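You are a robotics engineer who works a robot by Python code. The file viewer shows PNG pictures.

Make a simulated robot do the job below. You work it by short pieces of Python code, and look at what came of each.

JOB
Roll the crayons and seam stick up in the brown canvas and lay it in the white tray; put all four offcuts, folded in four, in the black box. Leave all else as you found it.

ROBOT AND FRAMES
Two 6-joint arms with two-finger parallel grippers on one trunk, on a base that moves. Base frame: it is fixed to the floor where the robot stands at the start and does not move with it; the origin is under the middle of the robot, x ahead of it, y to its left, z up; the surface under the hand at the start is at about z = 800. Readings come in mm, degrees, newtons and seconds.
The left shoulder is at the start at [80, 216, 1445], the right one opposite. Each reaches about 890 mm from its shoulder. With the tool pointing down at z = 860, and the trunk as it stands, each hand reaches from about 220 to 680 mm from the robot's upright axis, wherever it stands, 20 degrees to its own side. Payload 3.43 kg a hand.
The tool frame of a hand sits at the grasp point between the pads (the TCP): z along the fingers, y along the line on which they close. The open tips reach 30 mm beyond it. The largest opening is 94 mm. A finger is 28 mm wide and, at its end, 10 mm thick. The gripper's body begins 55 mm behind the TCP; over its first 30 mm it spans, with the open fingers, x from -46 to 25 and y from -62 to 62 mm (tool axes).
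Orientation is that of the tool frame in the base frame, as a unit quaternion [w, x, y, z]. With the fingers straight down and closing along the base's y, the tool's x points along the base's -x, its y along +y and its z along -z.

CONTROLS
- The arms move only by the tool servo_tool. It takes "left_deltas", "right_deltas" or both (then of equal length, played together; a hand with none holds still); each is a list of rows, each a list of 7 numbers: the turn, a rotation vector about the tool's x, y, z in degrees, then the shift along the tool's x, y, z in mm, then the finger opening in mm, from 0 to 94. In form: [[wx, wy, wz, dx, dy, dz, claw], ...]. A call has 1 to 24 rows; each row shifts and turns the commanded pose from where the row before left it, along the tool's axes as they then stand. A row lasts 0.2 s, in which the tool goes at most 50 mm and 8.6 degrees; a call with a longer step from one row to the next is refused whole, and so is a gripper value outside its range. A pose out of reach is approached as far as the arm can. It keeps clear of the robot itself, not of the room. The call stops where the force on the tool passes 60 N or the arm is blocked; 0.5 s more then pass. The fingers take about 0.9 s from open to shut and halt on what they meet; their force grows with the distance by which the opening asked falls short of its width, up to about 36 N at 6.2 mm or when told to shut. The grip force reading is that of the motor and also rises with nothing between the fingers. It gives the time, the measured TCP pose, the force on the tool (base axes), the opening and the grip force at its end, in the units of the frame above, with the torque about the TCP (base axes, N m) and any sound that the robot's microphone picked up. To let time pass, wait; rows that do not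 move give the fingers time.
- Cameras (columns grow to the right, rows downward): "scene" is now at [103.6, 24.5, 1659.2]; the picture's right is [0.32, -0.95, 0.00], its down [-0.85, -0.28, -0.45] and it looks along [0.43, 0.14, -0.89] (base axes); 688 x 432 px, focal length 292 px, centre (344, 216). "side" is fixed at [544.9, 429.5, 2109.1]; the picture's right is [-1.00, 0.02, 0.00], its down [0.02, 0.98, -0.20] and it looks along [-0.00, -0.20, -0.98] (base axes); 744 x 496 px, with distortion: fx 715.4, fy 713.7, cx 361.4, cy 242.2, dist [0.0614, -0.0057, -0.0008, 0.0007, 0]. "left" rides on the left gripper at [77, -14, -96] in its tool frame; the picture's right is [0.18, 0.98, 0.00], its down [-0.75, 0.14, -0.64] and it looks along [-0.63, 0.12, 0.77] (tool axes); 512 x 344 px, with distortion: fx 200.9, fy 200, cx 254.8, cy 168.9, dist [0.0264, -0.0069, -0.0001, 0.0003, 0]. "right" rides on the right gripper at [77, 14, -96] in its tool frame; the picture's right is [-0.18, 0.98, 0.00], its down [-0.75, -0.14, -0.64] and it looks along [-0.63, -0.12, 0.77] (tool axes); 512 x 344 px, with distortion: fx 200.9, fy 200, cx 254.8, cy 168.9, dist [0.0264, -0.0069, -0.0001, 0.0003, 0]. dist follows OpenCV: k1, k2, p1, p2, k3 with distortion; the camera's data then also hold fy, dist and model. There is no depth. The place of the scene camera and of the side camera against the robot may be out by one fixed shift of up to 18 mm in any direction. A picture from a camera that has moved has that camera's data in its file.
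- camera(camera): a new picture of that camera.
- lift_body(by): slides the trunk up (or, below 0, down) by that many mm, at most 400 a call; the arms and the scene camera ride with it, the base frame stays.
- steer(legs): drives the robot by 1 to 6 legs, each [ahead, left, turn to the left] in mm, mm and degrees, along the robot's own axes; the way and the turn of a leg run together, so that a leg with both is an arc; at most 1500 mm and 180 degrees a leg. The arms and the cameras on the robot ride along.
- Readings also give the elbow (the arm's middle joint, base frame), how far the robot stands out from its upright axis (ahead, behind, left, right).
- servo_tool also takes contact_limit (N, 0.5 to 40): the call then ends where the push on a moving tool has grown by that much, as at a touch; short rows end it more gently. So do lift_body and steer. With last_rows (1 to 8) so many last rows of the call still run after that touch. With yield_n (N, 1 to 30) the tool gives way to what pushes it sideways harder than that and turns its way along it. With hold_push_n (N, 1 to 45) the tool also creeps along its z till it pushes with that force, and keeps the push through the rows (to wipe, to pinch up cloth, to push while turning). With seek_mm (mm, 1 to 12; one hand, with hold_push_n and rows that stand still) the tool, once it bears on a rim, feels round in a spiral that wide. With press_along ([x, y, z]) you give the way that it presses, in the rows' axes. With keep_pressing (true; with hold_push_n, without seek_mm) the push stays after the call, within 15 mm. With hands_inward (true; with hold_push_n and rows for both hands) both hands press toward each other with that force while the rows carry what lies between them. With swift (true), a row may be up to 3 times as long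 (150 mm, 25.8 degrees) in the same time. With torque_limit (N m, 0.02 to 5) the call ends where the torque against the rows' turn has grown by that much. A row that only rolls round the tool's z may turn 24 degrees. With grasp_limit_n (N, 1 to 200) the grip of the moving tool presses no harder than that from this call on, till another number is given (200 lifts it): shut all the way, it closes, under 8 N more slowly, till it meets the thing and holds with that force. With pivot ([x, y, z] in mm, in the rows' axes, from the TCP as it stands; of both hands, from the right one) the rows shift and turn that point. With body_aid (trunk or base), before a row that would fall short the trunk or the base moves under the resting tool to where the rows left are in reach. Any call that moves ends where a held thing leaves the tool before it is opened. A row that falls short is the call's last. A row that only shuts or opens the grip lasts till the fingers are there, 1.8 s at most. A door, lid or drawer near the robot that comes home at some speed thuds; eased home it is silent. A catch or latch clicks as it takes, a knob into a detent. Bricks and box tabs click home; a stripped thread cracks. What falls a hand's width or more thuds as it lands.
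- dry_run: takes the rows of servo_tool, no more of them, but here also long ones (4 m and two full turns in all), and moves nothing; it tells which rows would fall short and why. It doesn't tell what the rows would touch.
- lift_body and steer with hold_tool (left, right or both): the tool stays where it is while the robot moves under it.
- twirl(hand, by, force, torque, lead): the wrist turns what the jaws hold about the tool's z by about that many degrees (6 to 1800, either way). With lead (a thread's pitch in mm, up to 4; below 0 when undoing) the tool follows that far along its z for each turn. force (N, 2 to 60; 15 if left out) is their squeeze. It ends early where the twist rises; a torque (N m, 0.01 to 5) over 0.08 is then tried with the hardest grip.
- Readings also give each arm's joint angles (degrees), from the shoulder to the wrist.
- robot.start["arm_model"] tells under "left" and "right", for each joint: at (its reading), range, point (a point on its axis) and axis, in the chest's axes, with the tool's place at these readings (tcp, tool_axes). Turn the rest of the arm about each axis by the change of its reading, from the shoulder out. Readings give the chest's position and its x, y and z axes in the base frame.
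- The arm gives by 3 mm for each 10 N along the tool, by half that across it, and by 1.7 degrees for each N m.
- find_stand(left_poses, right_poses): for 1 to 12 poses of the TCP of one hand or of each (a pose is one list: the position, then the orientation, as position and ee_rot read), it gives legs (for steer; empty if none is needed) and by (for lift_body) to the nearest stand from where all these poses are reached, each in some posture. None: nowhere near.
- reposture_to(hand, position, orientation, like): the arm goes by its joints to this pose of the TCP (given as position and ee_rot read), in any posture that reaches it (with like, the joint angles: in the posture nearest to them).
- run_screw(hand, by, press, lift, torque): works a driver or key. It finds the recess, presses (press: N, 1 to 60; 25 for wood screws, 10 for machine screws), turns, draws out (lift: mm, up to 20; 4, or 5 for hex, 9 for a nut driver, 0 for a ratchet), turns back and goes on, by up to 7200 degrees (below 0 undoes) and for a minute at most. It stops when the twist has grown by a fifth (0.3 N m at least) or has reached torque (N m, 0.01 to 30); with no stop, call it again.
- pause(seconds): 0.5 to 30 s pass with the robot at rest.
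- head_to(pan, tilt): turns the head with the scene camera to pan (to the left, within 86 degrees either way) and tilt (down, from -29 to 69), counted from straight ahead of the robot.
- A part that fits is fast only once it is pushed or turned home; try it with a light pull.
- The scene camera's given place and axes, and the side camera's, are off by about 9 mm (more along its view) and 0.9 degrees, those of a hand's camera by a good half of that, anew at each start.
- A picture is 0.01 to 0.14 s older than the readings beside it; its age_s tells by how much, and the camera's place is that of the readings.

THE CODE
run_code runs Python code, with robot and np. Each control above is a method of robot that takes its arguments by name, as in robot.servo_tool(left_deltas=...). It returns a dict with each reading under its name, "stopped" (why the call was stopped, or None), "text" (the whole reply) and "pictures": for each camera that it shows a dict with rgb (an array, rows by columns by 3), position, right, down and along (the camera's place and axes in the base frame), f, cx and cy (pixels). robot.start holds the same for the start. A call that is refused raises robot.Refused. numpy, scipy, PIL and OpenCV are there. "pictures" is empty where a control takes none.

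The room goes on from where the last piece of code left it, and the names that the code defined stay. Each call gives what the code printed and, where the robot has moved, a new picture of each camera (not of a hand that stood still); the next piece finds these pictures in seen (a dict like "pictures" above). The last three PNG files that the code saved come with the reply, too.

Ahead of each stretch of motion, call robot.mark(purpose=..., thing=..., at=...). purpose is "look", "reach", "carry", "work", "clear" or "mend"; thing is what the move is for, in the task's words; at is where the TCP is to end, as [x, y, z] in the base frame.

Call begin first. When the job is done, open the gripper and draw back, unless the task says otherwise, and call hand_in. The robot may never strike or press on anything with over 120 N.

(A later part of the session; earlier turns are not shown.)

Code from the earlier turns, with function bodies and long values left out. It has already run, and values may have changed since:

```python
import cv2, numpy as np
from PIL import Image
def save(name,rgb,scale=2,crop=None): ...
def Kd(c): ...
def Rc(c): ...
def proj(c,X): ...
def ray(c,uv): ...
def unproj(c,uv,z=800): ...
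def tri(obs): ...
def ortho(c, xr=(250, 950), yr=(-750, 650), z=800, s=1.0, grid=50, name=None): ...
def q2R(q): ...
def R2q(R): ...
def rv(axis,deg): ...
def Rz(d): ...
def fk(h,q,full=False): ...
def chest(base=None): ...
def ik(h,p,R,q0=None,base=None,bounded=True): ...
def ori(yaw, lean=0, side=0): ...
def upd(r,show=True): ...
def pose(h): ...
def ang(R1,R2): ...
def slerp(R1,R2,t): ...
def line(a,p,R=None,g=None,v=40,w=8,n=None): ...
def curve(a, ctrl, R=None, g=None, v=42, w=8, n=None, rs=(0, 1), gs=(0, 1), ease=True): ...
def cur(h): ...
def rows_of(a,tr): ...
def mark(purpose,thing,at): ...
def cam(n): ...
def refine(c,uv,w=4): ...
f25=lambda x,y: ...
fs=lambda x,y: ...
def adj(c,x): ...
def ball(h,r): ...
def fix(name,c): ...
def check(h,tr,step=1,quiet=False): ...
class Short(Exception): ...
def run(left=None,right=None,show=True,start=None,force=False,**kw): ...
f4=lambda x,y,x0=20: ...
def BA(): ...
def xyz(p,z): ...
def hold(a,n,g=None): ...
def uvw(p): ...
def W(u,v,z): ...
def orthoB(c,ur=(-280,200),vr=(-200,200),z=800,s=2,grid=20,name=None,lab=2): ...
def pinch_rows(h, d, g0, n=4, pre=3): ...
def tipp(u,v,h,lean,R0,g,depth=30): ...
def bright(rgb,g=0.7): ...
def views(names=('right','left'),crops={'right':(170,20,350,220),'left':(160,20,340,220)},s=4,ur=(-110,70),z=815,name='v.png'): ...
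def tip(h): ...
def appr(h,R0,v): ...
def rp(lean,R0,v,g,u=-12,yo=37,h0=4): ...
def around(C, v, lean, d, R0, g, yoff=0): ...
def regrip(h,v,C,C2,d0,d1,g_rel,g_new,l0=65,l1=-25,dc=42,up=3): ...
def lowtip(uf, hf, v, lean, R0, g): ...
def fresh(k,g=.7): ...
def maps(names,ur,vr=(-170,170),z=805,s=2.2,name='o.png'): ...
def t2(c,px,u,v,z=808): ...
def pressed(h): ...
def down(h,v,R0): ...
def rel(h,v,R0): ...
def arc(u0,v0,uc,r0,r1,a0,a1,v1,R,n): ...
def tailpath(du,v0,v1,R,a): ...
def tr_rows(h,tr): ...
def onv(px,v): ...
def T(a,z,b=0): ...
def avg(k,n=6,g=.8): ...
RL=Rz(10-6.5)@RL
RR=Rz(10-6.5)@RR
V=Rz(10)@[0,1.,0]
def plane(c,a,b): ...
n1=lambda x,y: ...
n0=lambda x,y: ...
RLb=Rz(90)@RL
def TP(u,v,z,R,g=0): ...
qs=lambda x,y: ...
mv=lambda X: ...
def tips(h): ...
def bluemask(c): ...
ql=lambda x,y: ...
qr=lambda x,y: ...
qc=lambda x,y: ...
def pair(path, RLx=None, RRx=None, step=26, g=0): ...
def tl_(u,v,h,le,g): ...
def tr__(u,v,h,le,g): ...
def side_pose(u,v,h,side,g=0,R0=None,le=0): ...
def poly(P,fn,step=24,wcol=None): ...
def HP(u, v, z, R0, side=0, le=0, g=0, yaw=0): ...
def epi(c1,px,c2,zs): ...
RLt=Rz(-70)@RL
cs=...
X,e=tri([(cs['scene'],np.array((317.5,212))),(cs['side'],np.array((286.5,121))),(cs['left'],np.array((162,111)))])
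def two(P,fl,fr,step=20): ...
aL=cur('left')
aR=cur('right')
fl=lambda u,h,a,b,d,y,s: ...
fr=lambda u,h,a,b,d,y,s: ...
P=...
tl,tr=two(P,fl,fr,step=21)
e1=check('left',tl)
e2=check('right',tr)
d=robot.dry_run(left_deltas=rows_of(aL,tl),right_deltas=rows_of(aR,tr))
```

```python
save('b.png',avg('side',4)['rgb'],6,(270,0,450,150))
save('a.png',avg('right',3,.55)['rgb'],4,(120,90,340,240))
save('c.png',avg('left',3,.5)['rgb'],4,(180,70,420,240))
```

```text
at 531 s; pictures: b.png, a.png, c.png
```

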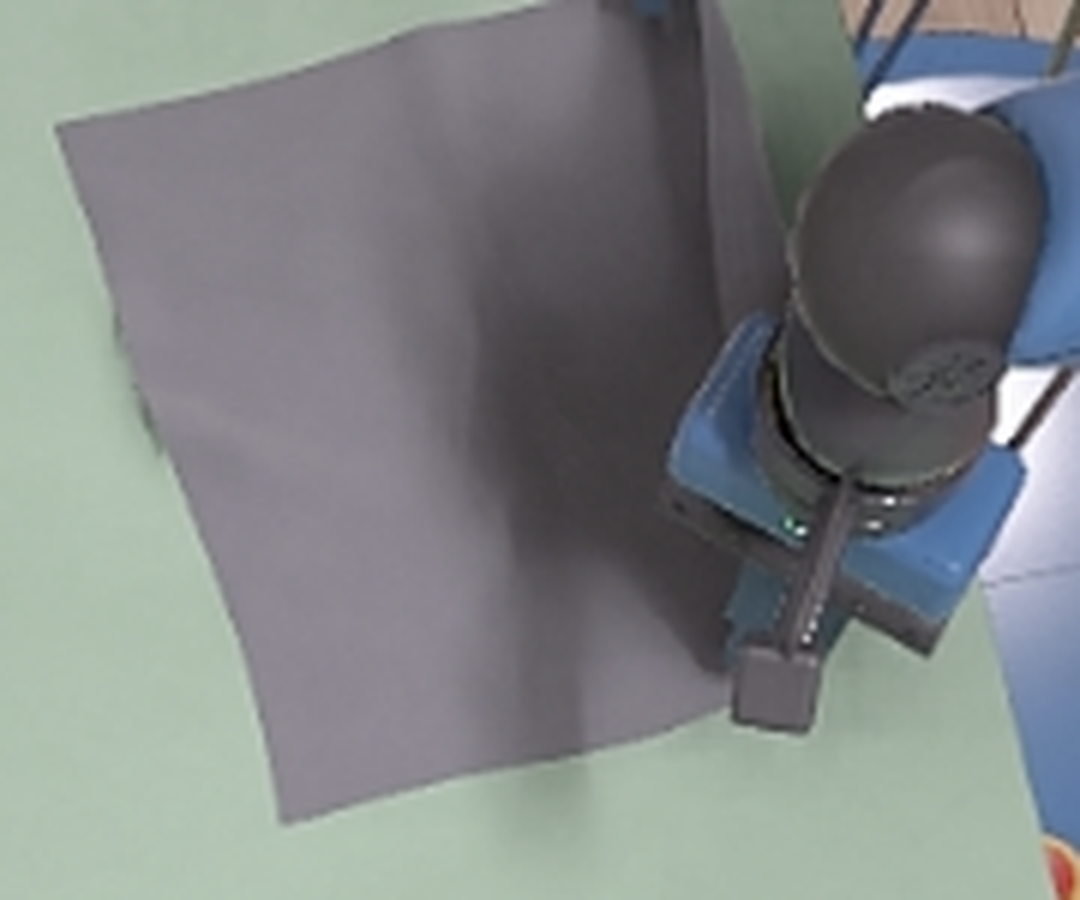

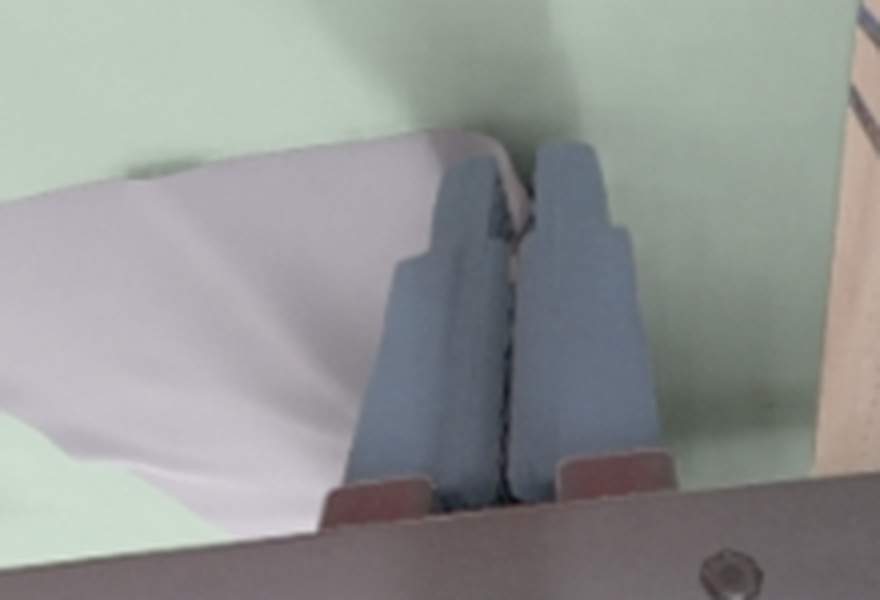

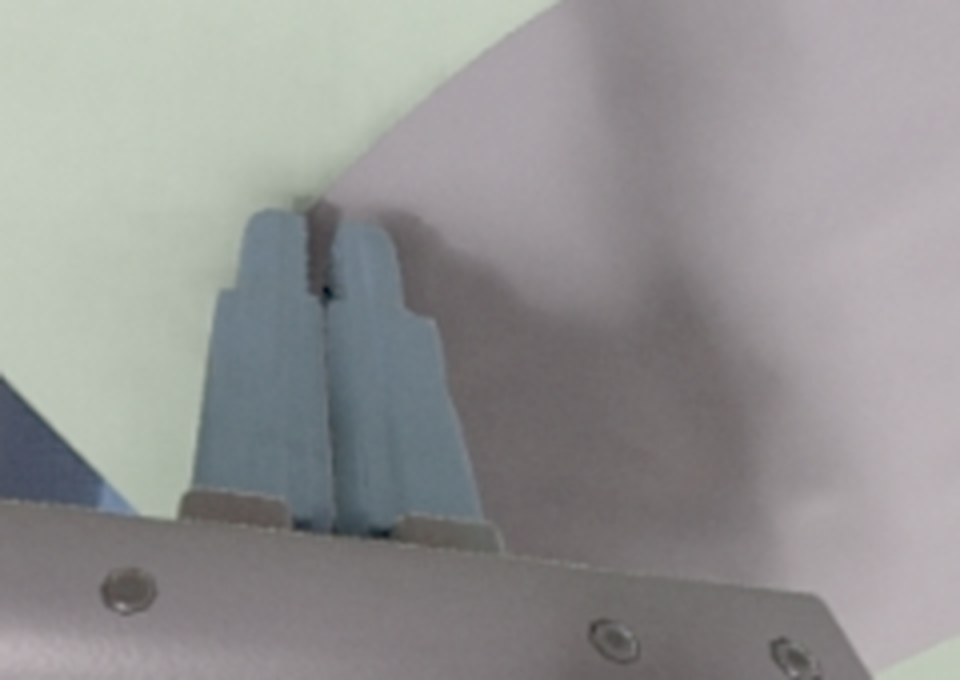

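```python
aL=cur('left');aR=cur('right')
fl=lambda u,h,g:HP(u+2,-190,800+h,Rz(-40)@RL,-3,4,g)
fr=lambda u,h,g:HP(u,-422,800+h,RR,-12,4,g)
tl=[HP(240,-189,828,Rz(-40)@RL,-3,6,0),fl(222,38,0),fl(208,42,0),fl(204,42,30),fl(204,44,30),fl(206,60,32),fl(215,85,32)]
tr=[HP(230,-422,822,RR,-12,6,0),fr(220,28,0),fr(212,30,0),fr(208,30,30),fr(208,34,30),fr(210,55,32),fr(218,80,32)]
e1=check('left',tl);e2=check('right',tr)
d=robot.dry_run(left_deltas=rows_of(aL,tl),right_deltas=rows_of(aR,tr));print(d['text'],len(tl))
if max(e1,e2)<1 and 'short' not in d['text']:
    mark('clear','grey offcut',tr[-1][0])
    r=run(left=tl,right=tr)
    maps(['side','left','right'],(140,470),(-480,-130),z=802,s=1.5)
    save('b.png',avg('side',3)['rgb'],6,(270,0,450,150))
```

```text
check left n 7 err 0.0 jump 5 end [  -4.8  -37.4  125.2   -3.3  -84.  -125.2] J6min -84 J4min 113
check right n 7 err 0.0 jump 5 end [-50.5 -25.3 117.3   4.5 -80.2 -39.2] J6min -80 J4min 105
every row is in reach 7
t=535.9 stop=None
  left p=[411.9 -97.2 915.8] F=[-2.6  2.1  0.3] open=32.3 gf=0.0
  right p=[ 454.4 -329.9  909.5] F=[1.3 0.5 1.1] open=31.7 gf=0.0
   > left joints allow a turn about the tool's z of: [40.0, -290.0]
   > right joints allow a turn about the tool's z of: [210.0, -130.0]
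  err left [-0.   0.1  0.9] 0.5 deg
  err right [0.4 0.3 0.2] 0.2 deg
at 537 s; pictures: scene, right, left, side, o.png, b.png
```

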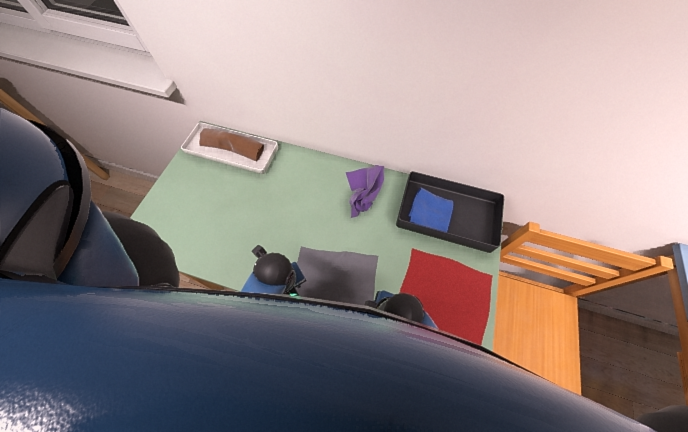

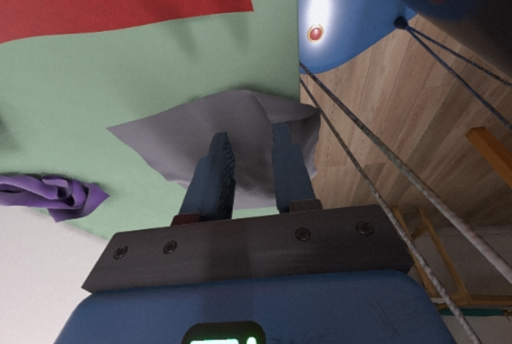

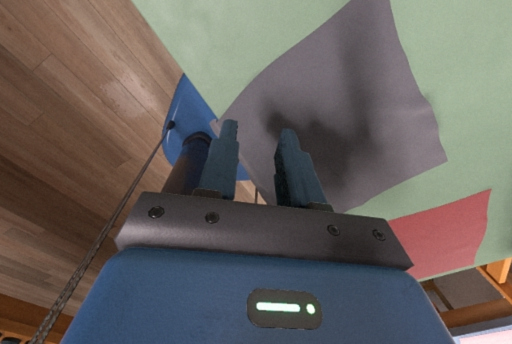

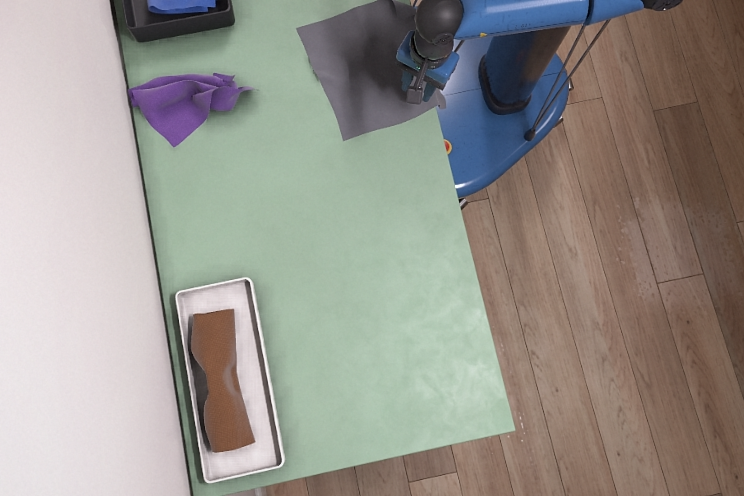

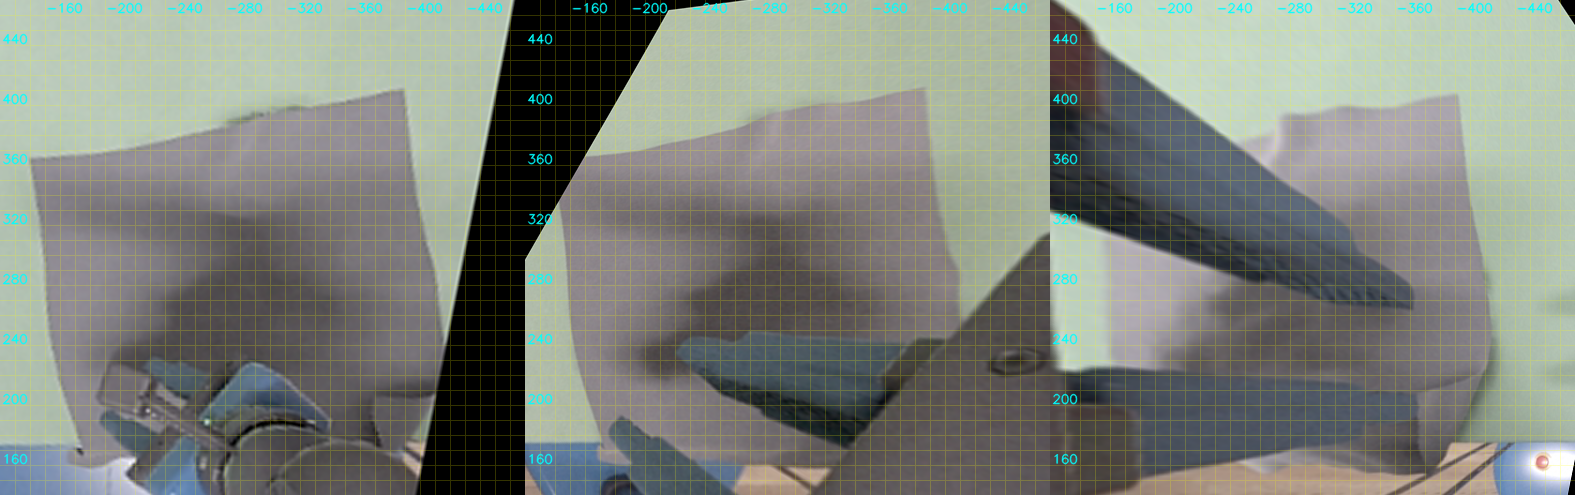

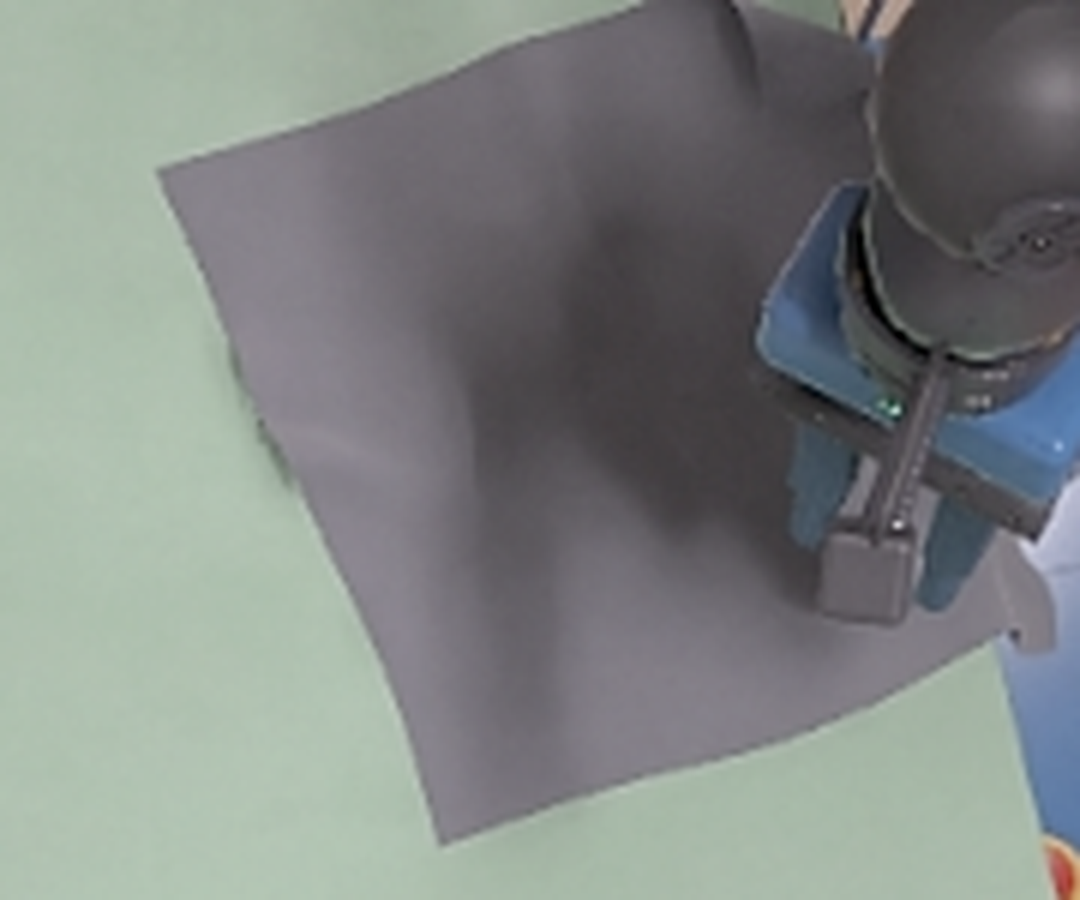

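```python
RRa=Rz(90)@RR
aL=cur('left');aR=cur('right')
def dry2(Ls,Rs):
    d=robot.dry_run(left_deltas=rows_of(cur('left'),Ls),right_deltas=rows_of(cur('right'),Rs));return d['text']
for (ul,hl,ll,ur,hr,lr,v) in [(354,55,20,425,15,-10,-300),(354,55,30,420,15,-5,-300),(354,55,40,415,15,0,-300),(354,55,25,415,15,0,-300),(354,55,10,430,10,-12,-300)]:
    L=HP(ul,v,800+hl,RLb,0,ll,0);Rr=HP(ur,v,800+hr,RRa,0,lr,50)
    L0=HP(ul,v+100,900,Rz(45)@RL,0,10,0);R0=HP(ur+20,v-160,900,Rz(45)@RR,0,0,50);R1=HP(ur+60,v,880,RRa,0,0,50)
    print((ul,hl,ll,ur,hr,lr,v),dry2([L0,L,L,L],[R0,R0,R1,Rr])[:200])
```

```text
(354, 55, 20, 425, 15, -10, -300) every row is in reach
(354, 55, 30, 420, 15, -5, -300) every row is in reach
(354, 55, 40, 415, 15, 0, -300) every row is in reach
(354, 55, 25, 415, 15, 0, -300) every row is in reach
(354, 55, 10, 430, 10, -12, -300) every row is in reach
at 537 s; pictures: scene, side
```

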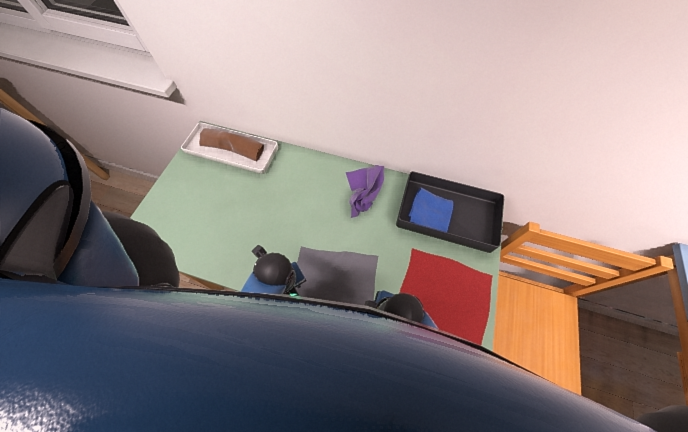

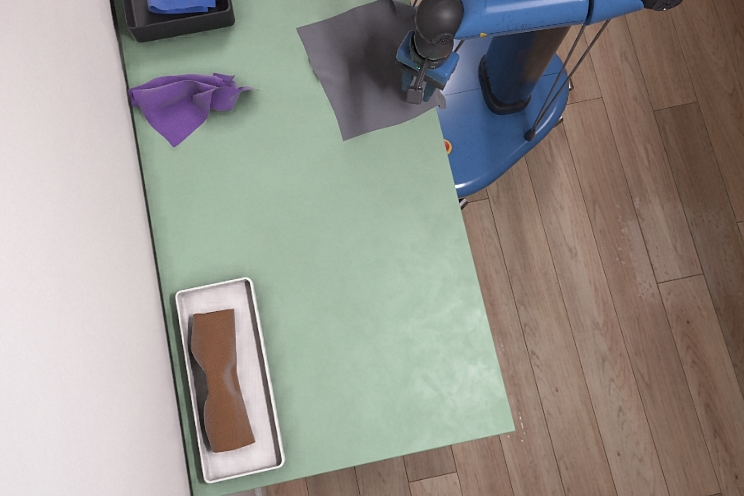

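```python
RL1=Rz(10)@RL;RR1=Rz(10)@RR
pL=W(238,-173,846);pR=W(279,-395,846)
tl=curve(aL,[W(236,-175,895),pL],RL1,32,w=7.5);tr=curve(aR,[W(275,-400,900),pR],RR1,32,n=len(tl))
e1=check('left',tl);e2=check('right',tr);d=dry2(tl,tr);print(d)
if max(e1,e2)<1 and 'short' not in d:
    mark('reach','grey offcut',pR)
    r=run(left=tl,right=tr)
    maps(['left','right'],(120,440),(-450,-120),z=801,s=2.1)
```

```text
check left n 7 err 0.0 jump 6 end [  6.5 -28.9 108.7   0.  -79.8 -86.7] J6min -84 J4min 109
check right n 7 err 0.0 jump 5 end [-48.3  -7.2  92.3  -0.  -85.2 -51.6] J6min -87 J4min 92
every row is in reach
t=538.8 stop=None
  left p=[431.4 -74.3 845.3] F=[-1.6 -0.3  1.7] open=32.3 gf=0.1
  right p=[ 510.  -286.3  846.8] F=[0.4 2.1 1.3] open=31.7 gf=0.1
   > left joints allow a turn about the tool's z of: [80.0, -250.0]
   > right joints allow a turn about the tool's z of: [220.0, -120.0]
  err left [-0.   0.7 -0.7] 0.3 deg
  err right [-0.4  0.3  0.8] 0.2 deg
at 539 s; pictures: scene, right, left, side, o.png
```

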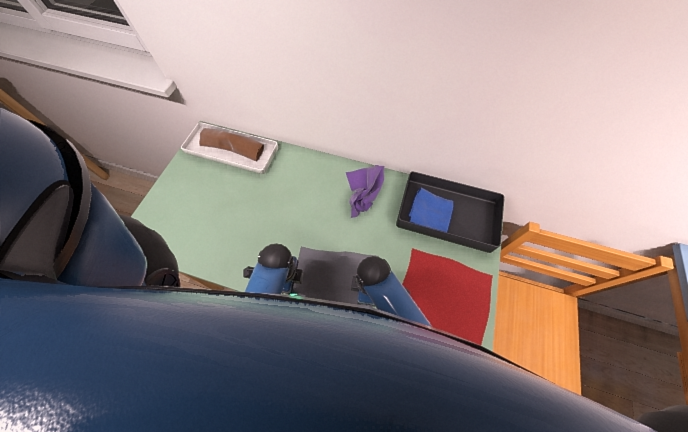

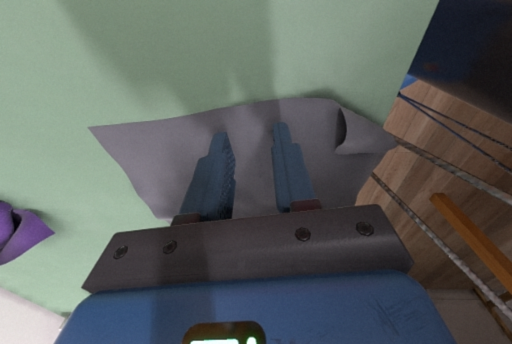

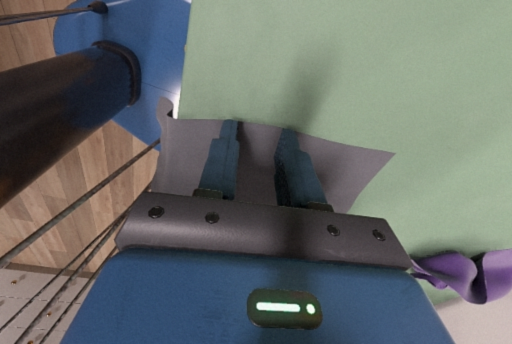

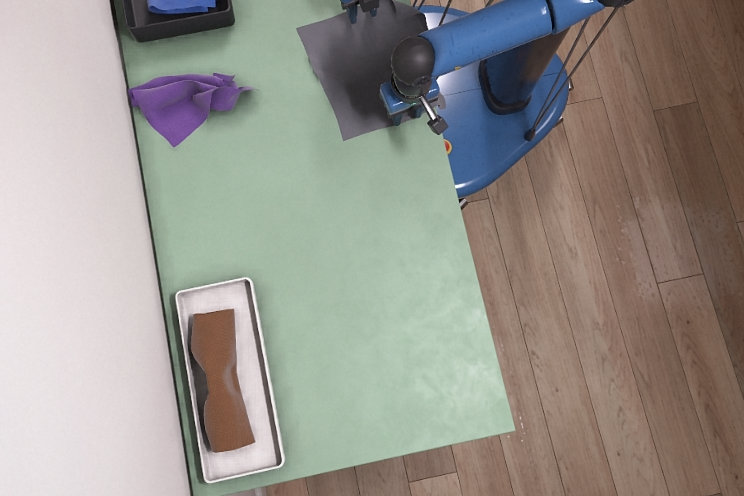

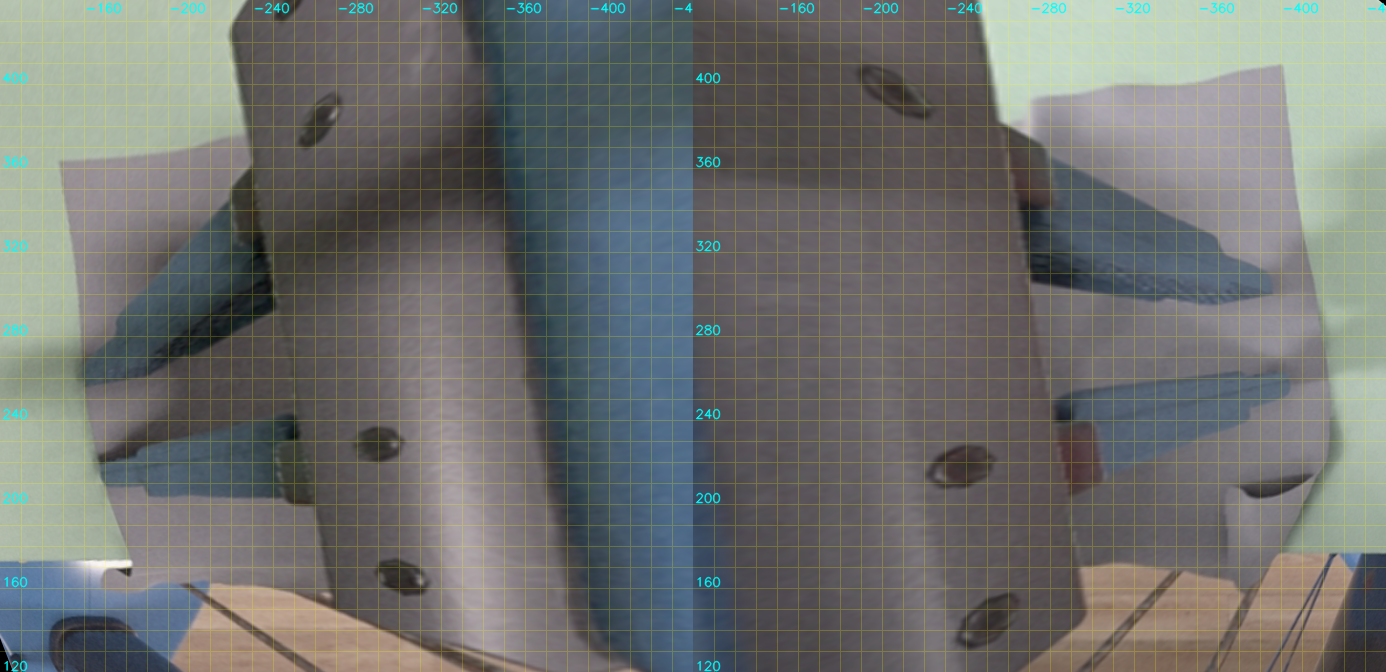

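```python
pL=W(236,-179,832.5);pR=W(277.5,-394,833)
mark('reach','grey offcut',pR)
run(left=line(cur('left'),pL,RL1,32,n=2),right=line(cur('right'),pR,RR1,32,n=2),show=False)
mark('work','grey offcut',pR)
r=run(left=pinch_rows('left',[0,0,0],32,n=3),right=pinch_rows('right',[0,0,0],32,n=3),hold_push_n=6)
print(tip('left'),tip('right'))
maps(['left','right'],(120,440),(-450,-120),z=801,s=2.1)
Image.fromarray(np.hstack([fresh('left')['rgb'],fresh('right')['rgb']])).resize((1536,516),Image.LANCZOS).save('a.png')
```

```text
t=547.5 stop=None
  left p=[430.5 -81.7 831.2] F=[-2.2  1.6  4.1] open=1.9 gf=8.5
  right p=[ 508.7 -286.   831.1] F=[ 1.4 -0.5  6.8] open=1.9 gf=17.6
   > left joints allow a turn about the tool's z of: [80.0, -250.0]
   > right joints allow a turn about the tool's z of: [220.0, -120.0]
  err left [ 0.4 -0.7 -1.7] 0.4 deg
  err right [-0.2  0.3 -0.9] 0.5 deg
[ 236.  -179.4    1.2] [ 277.4 -394.2    1.1]
at 548 s; pictures: scene, right, left, side, o.png, a.png
```

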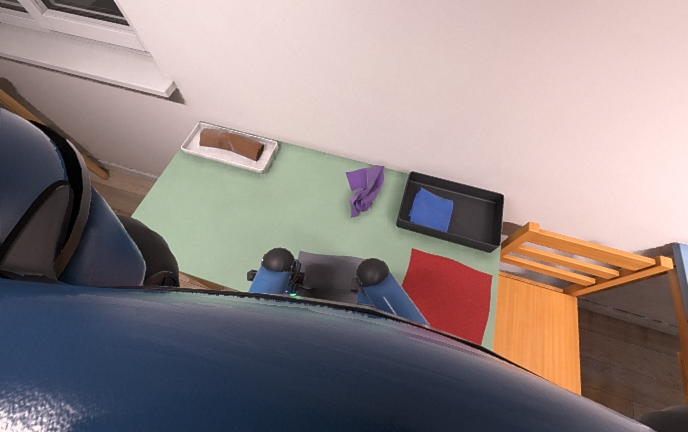

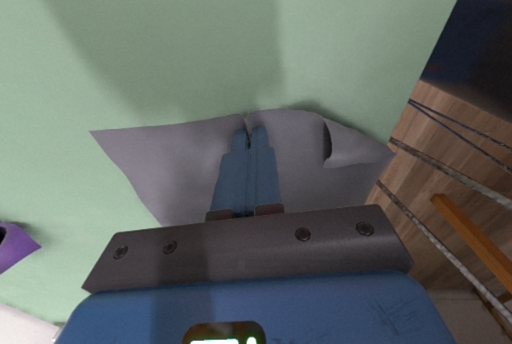

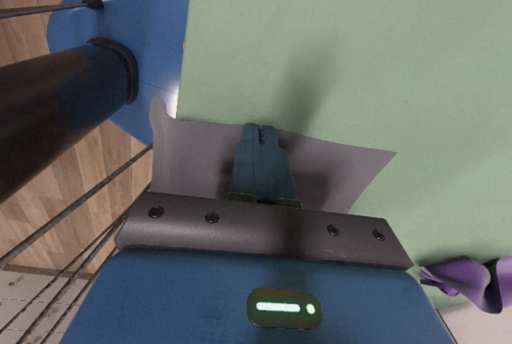

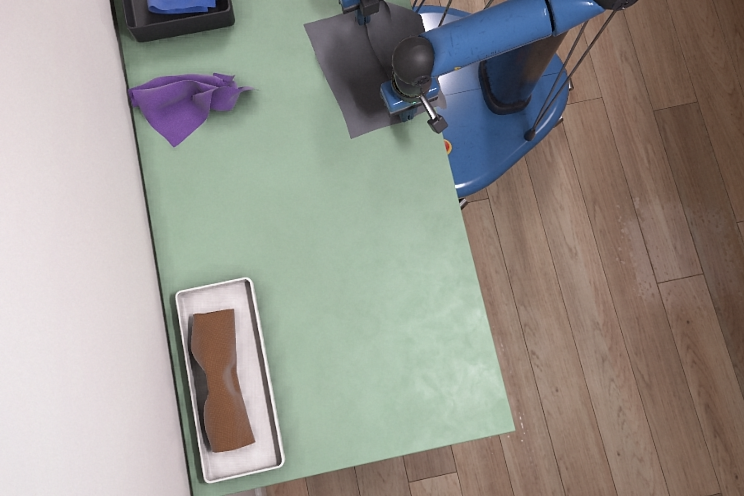

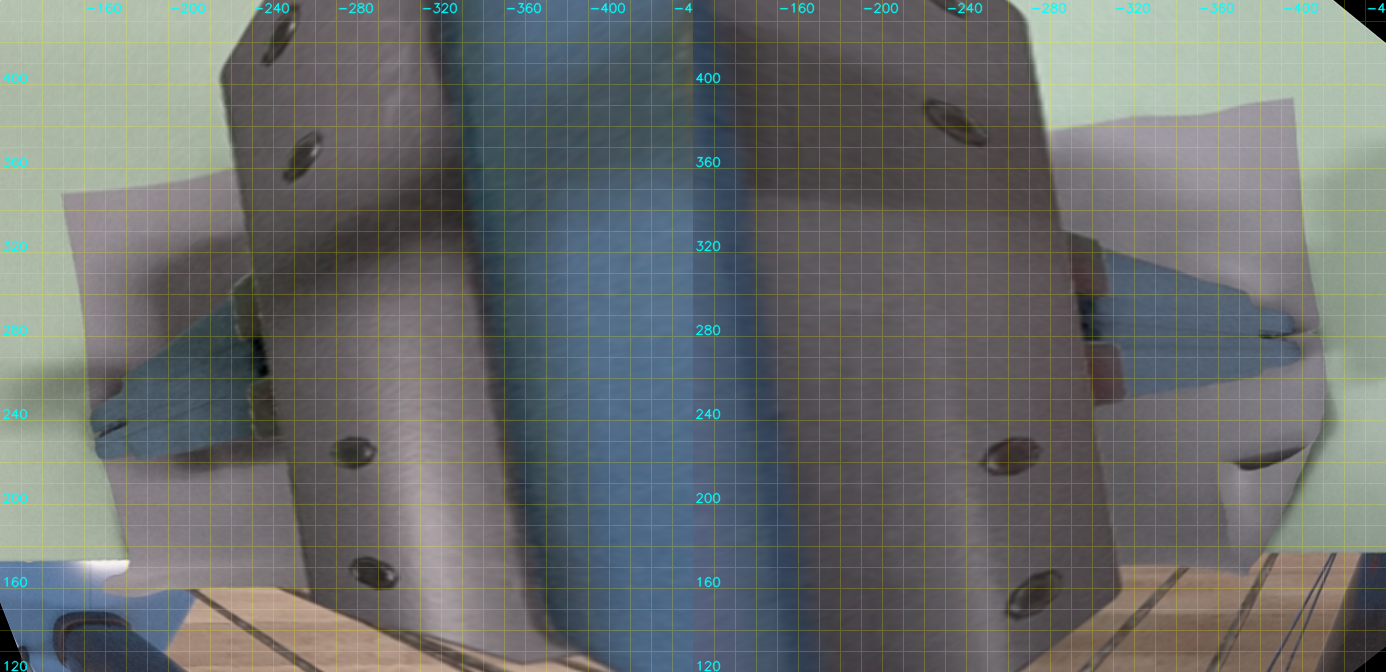

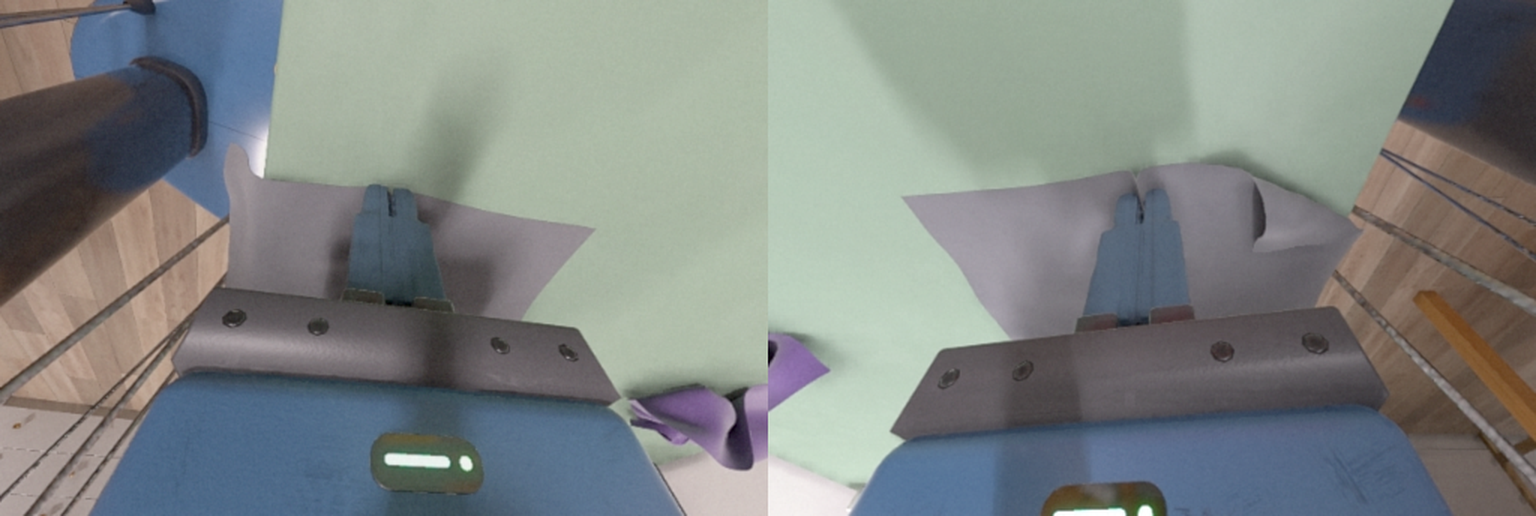

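```python
def pair2(P,step=24,g=0):
    # rows: u,h,v centre,spacing,lean,yaw
    P=np.array(P,float);L=np.r_[0,np.cumsum(np.maximum(np.linalg.norm(np.diff(P[:,:3],axis=0),axis=1),(np.abs(np.diff(P[:,4]))+np.abs(np.diff(P[:,5])))*step/7)+1e-6)]
    n=int(np.ceil(L[-1]/step));tl=[];tr=[]
    for s_ in np.arange(1,n+1)/n*L[-1]:
        u,h,v,sp,le,y=[np.interp(s_,L,P[:,j]) for j in range(6)]
        c=W(u,v,800+h);d=Rz(y)@V*sp/2
        for t,R0,sg in((tl,RL,1),(tr,RR,-1)):
            R=Rz(y)@rv(V,-le)@R0;t.append((c+sg*d-30*R[:,2],R,g))
    return tl,tr
tl,tr=pair2([(256.7,2,-286.8,218.8,0,10.9),(258,8,-287,219,0,10.9),(275,45,-288,221,2,10),(320,100,-292,223,10,6),(390,132,-297,224,18,2),(468,138,-300,224,22,0)],step=25)
tl=[pressed('left')[:2]+(0,)]+tl;tr=[pressed('right')[:2]+(0,)]+tr
e1=check('left',tl);e2=check('right',tr);d=dry2(tl,tr);print(d)
if max(e1,e2)<1 and 'short' not in d:
    mark('work','grey offcut',tr[-1][0])
    r=run(left=tl,right=tr,start={h:pressed(h) for h in('left','right')})
    Image.fromarray(np.hstack([fresh('left')['rgb'],fresh('right')['rgb']])).resize((1536,516),Image.LANCZOS).save('a.png')
    save('c.png',avg('scene',3)['rgb'],7,(290,160,430,270))
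```

```text
check left n 12 err 0.0 jump 5 end [  0.7  -7.7 111.7   0.3 -82.  -90.8] J6min -86 J4min 105
check right n 12 err 0.0 jump 6 end [-34.7   2.5 100.8 -12.4 -85.1 -56.1] J6min -92 J4min 88
every row is in reach
t=550.5 stop=None
  left p=[648.6 -51.4 965.7] F=[-2.5 -0.7  1.3] open=1.9 gf=8.7
  right p=[ 688.1 -272.4  967.8] F=[ 0.3 -0.2 -2.3] open=1.9 gf=17.4
   > left joints allow a turn about the tool's z of: [80.0, -260.0]
   > right joints allow a turn about the tool's z of: [220.0, -110.0]
  err left [-0.9  0.4 -0.1] 0.4 deg
  err right [-0.3  0.   2. ] 0.2 deg
at 552 s; pictures: scene, right, left, side, a.png, c.png
```

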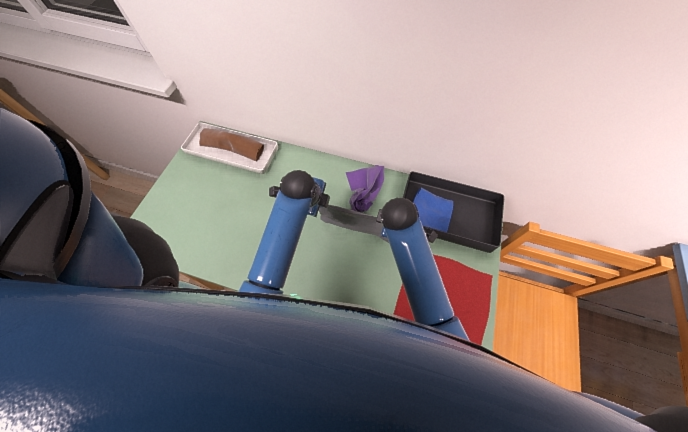

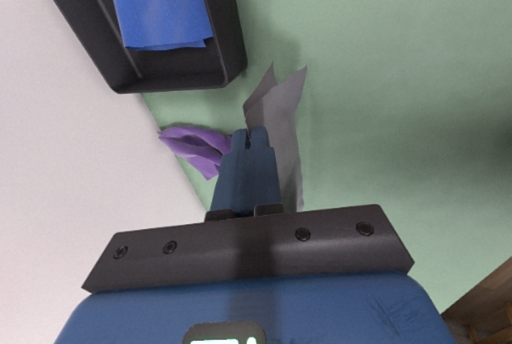

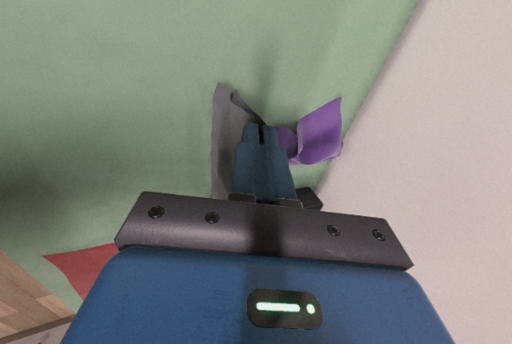

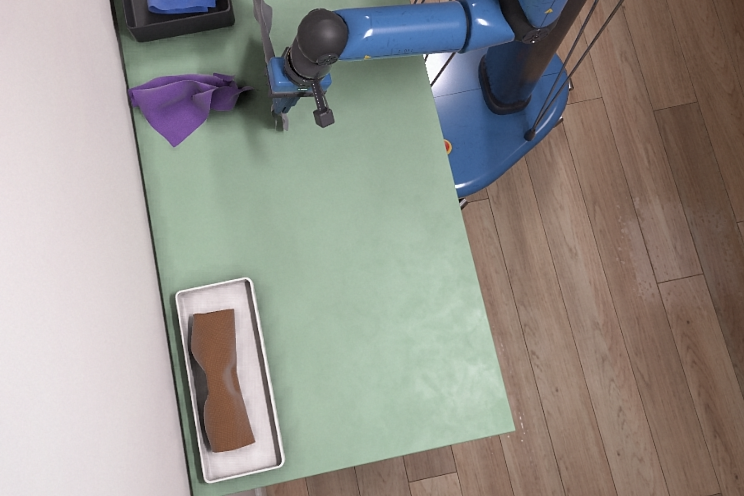

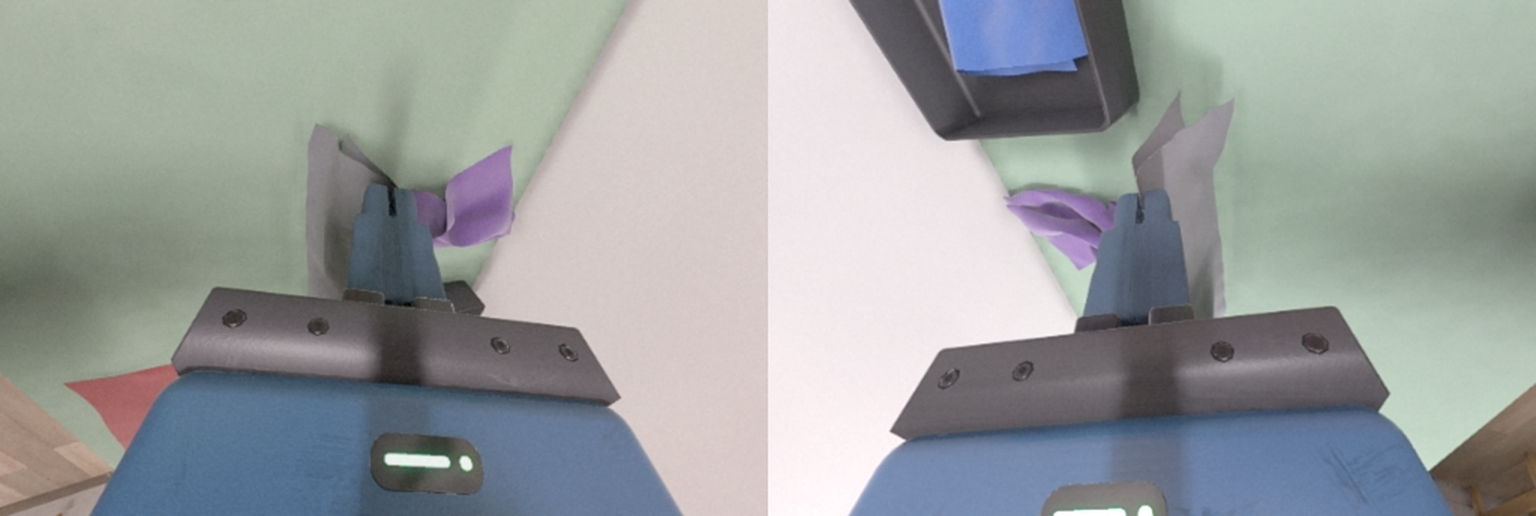

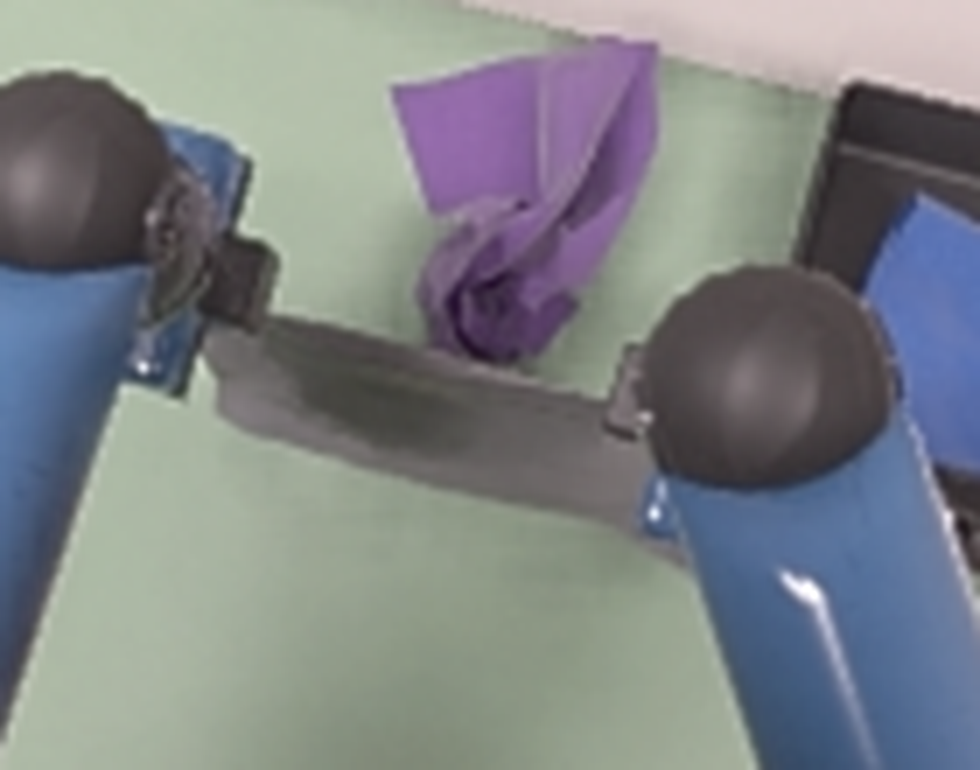

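```python
tl,tr=pair2([(468,138,-300,224,22,0),(470,116,-300,224,23,0),(432,103,-300,224,27,0),(362,28,-300,224,35,0),(338,11,-300,224,36,0)],step=16)
e1=check('left',tl);e2=check('right',tr);d=dry2(tl,tr);print(d)
if max(e1,e2)<1 and 'short' not in d:
    mark('work','grey offcut',tr[-1][0])
    r=run(left=tl,right=tr)
    Image.fromarray(np.hstack([fresh('left')['rgb'],fresh('right')['rgb']])).resize((1536,516),Image.LANCZOS).save('a.png')
    maps(['side','left','right'],(290,500),(-460,-140),z=803,s=1.7)
    save('b.png',avg('side',3)['rgb'],6,(255,0,395,150))
```

```text
check left n 13 err 0.0 jump 4 end [  1.7 -31.5 100.3   1.9 -32.8 -93.1] J6min -78 J4min 100
check right n 13 err 0.0 jump 4 end [-59.5 -14.2  89.3 -35.7 -60.3 -16.3] J6min -82 J4min 89
every row is in reach
t=555.1 stop=None
  left p=[514.9 -74.6 834.6] F=[-0.5  0.2  2.1] open=1.9 gf=8.9
  right p=[ 554.3 -296.   834.9] F=[-0.2  2.1 -0.4] open=1.9 gf=17.6
   > left joints allow a turn about the tool's z of: [80.0, -260.0]
   > right joints allow a turn about the tool's z of: [180.0, -150.0]
  err left [-0.2  0.9 -0.7] 0.3 deg
  err right [ 0.3  0.1 -0.4] 0.2 deg
at 555 s; pictures: scene, right, left, side, a.png, o.png, b.png
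```

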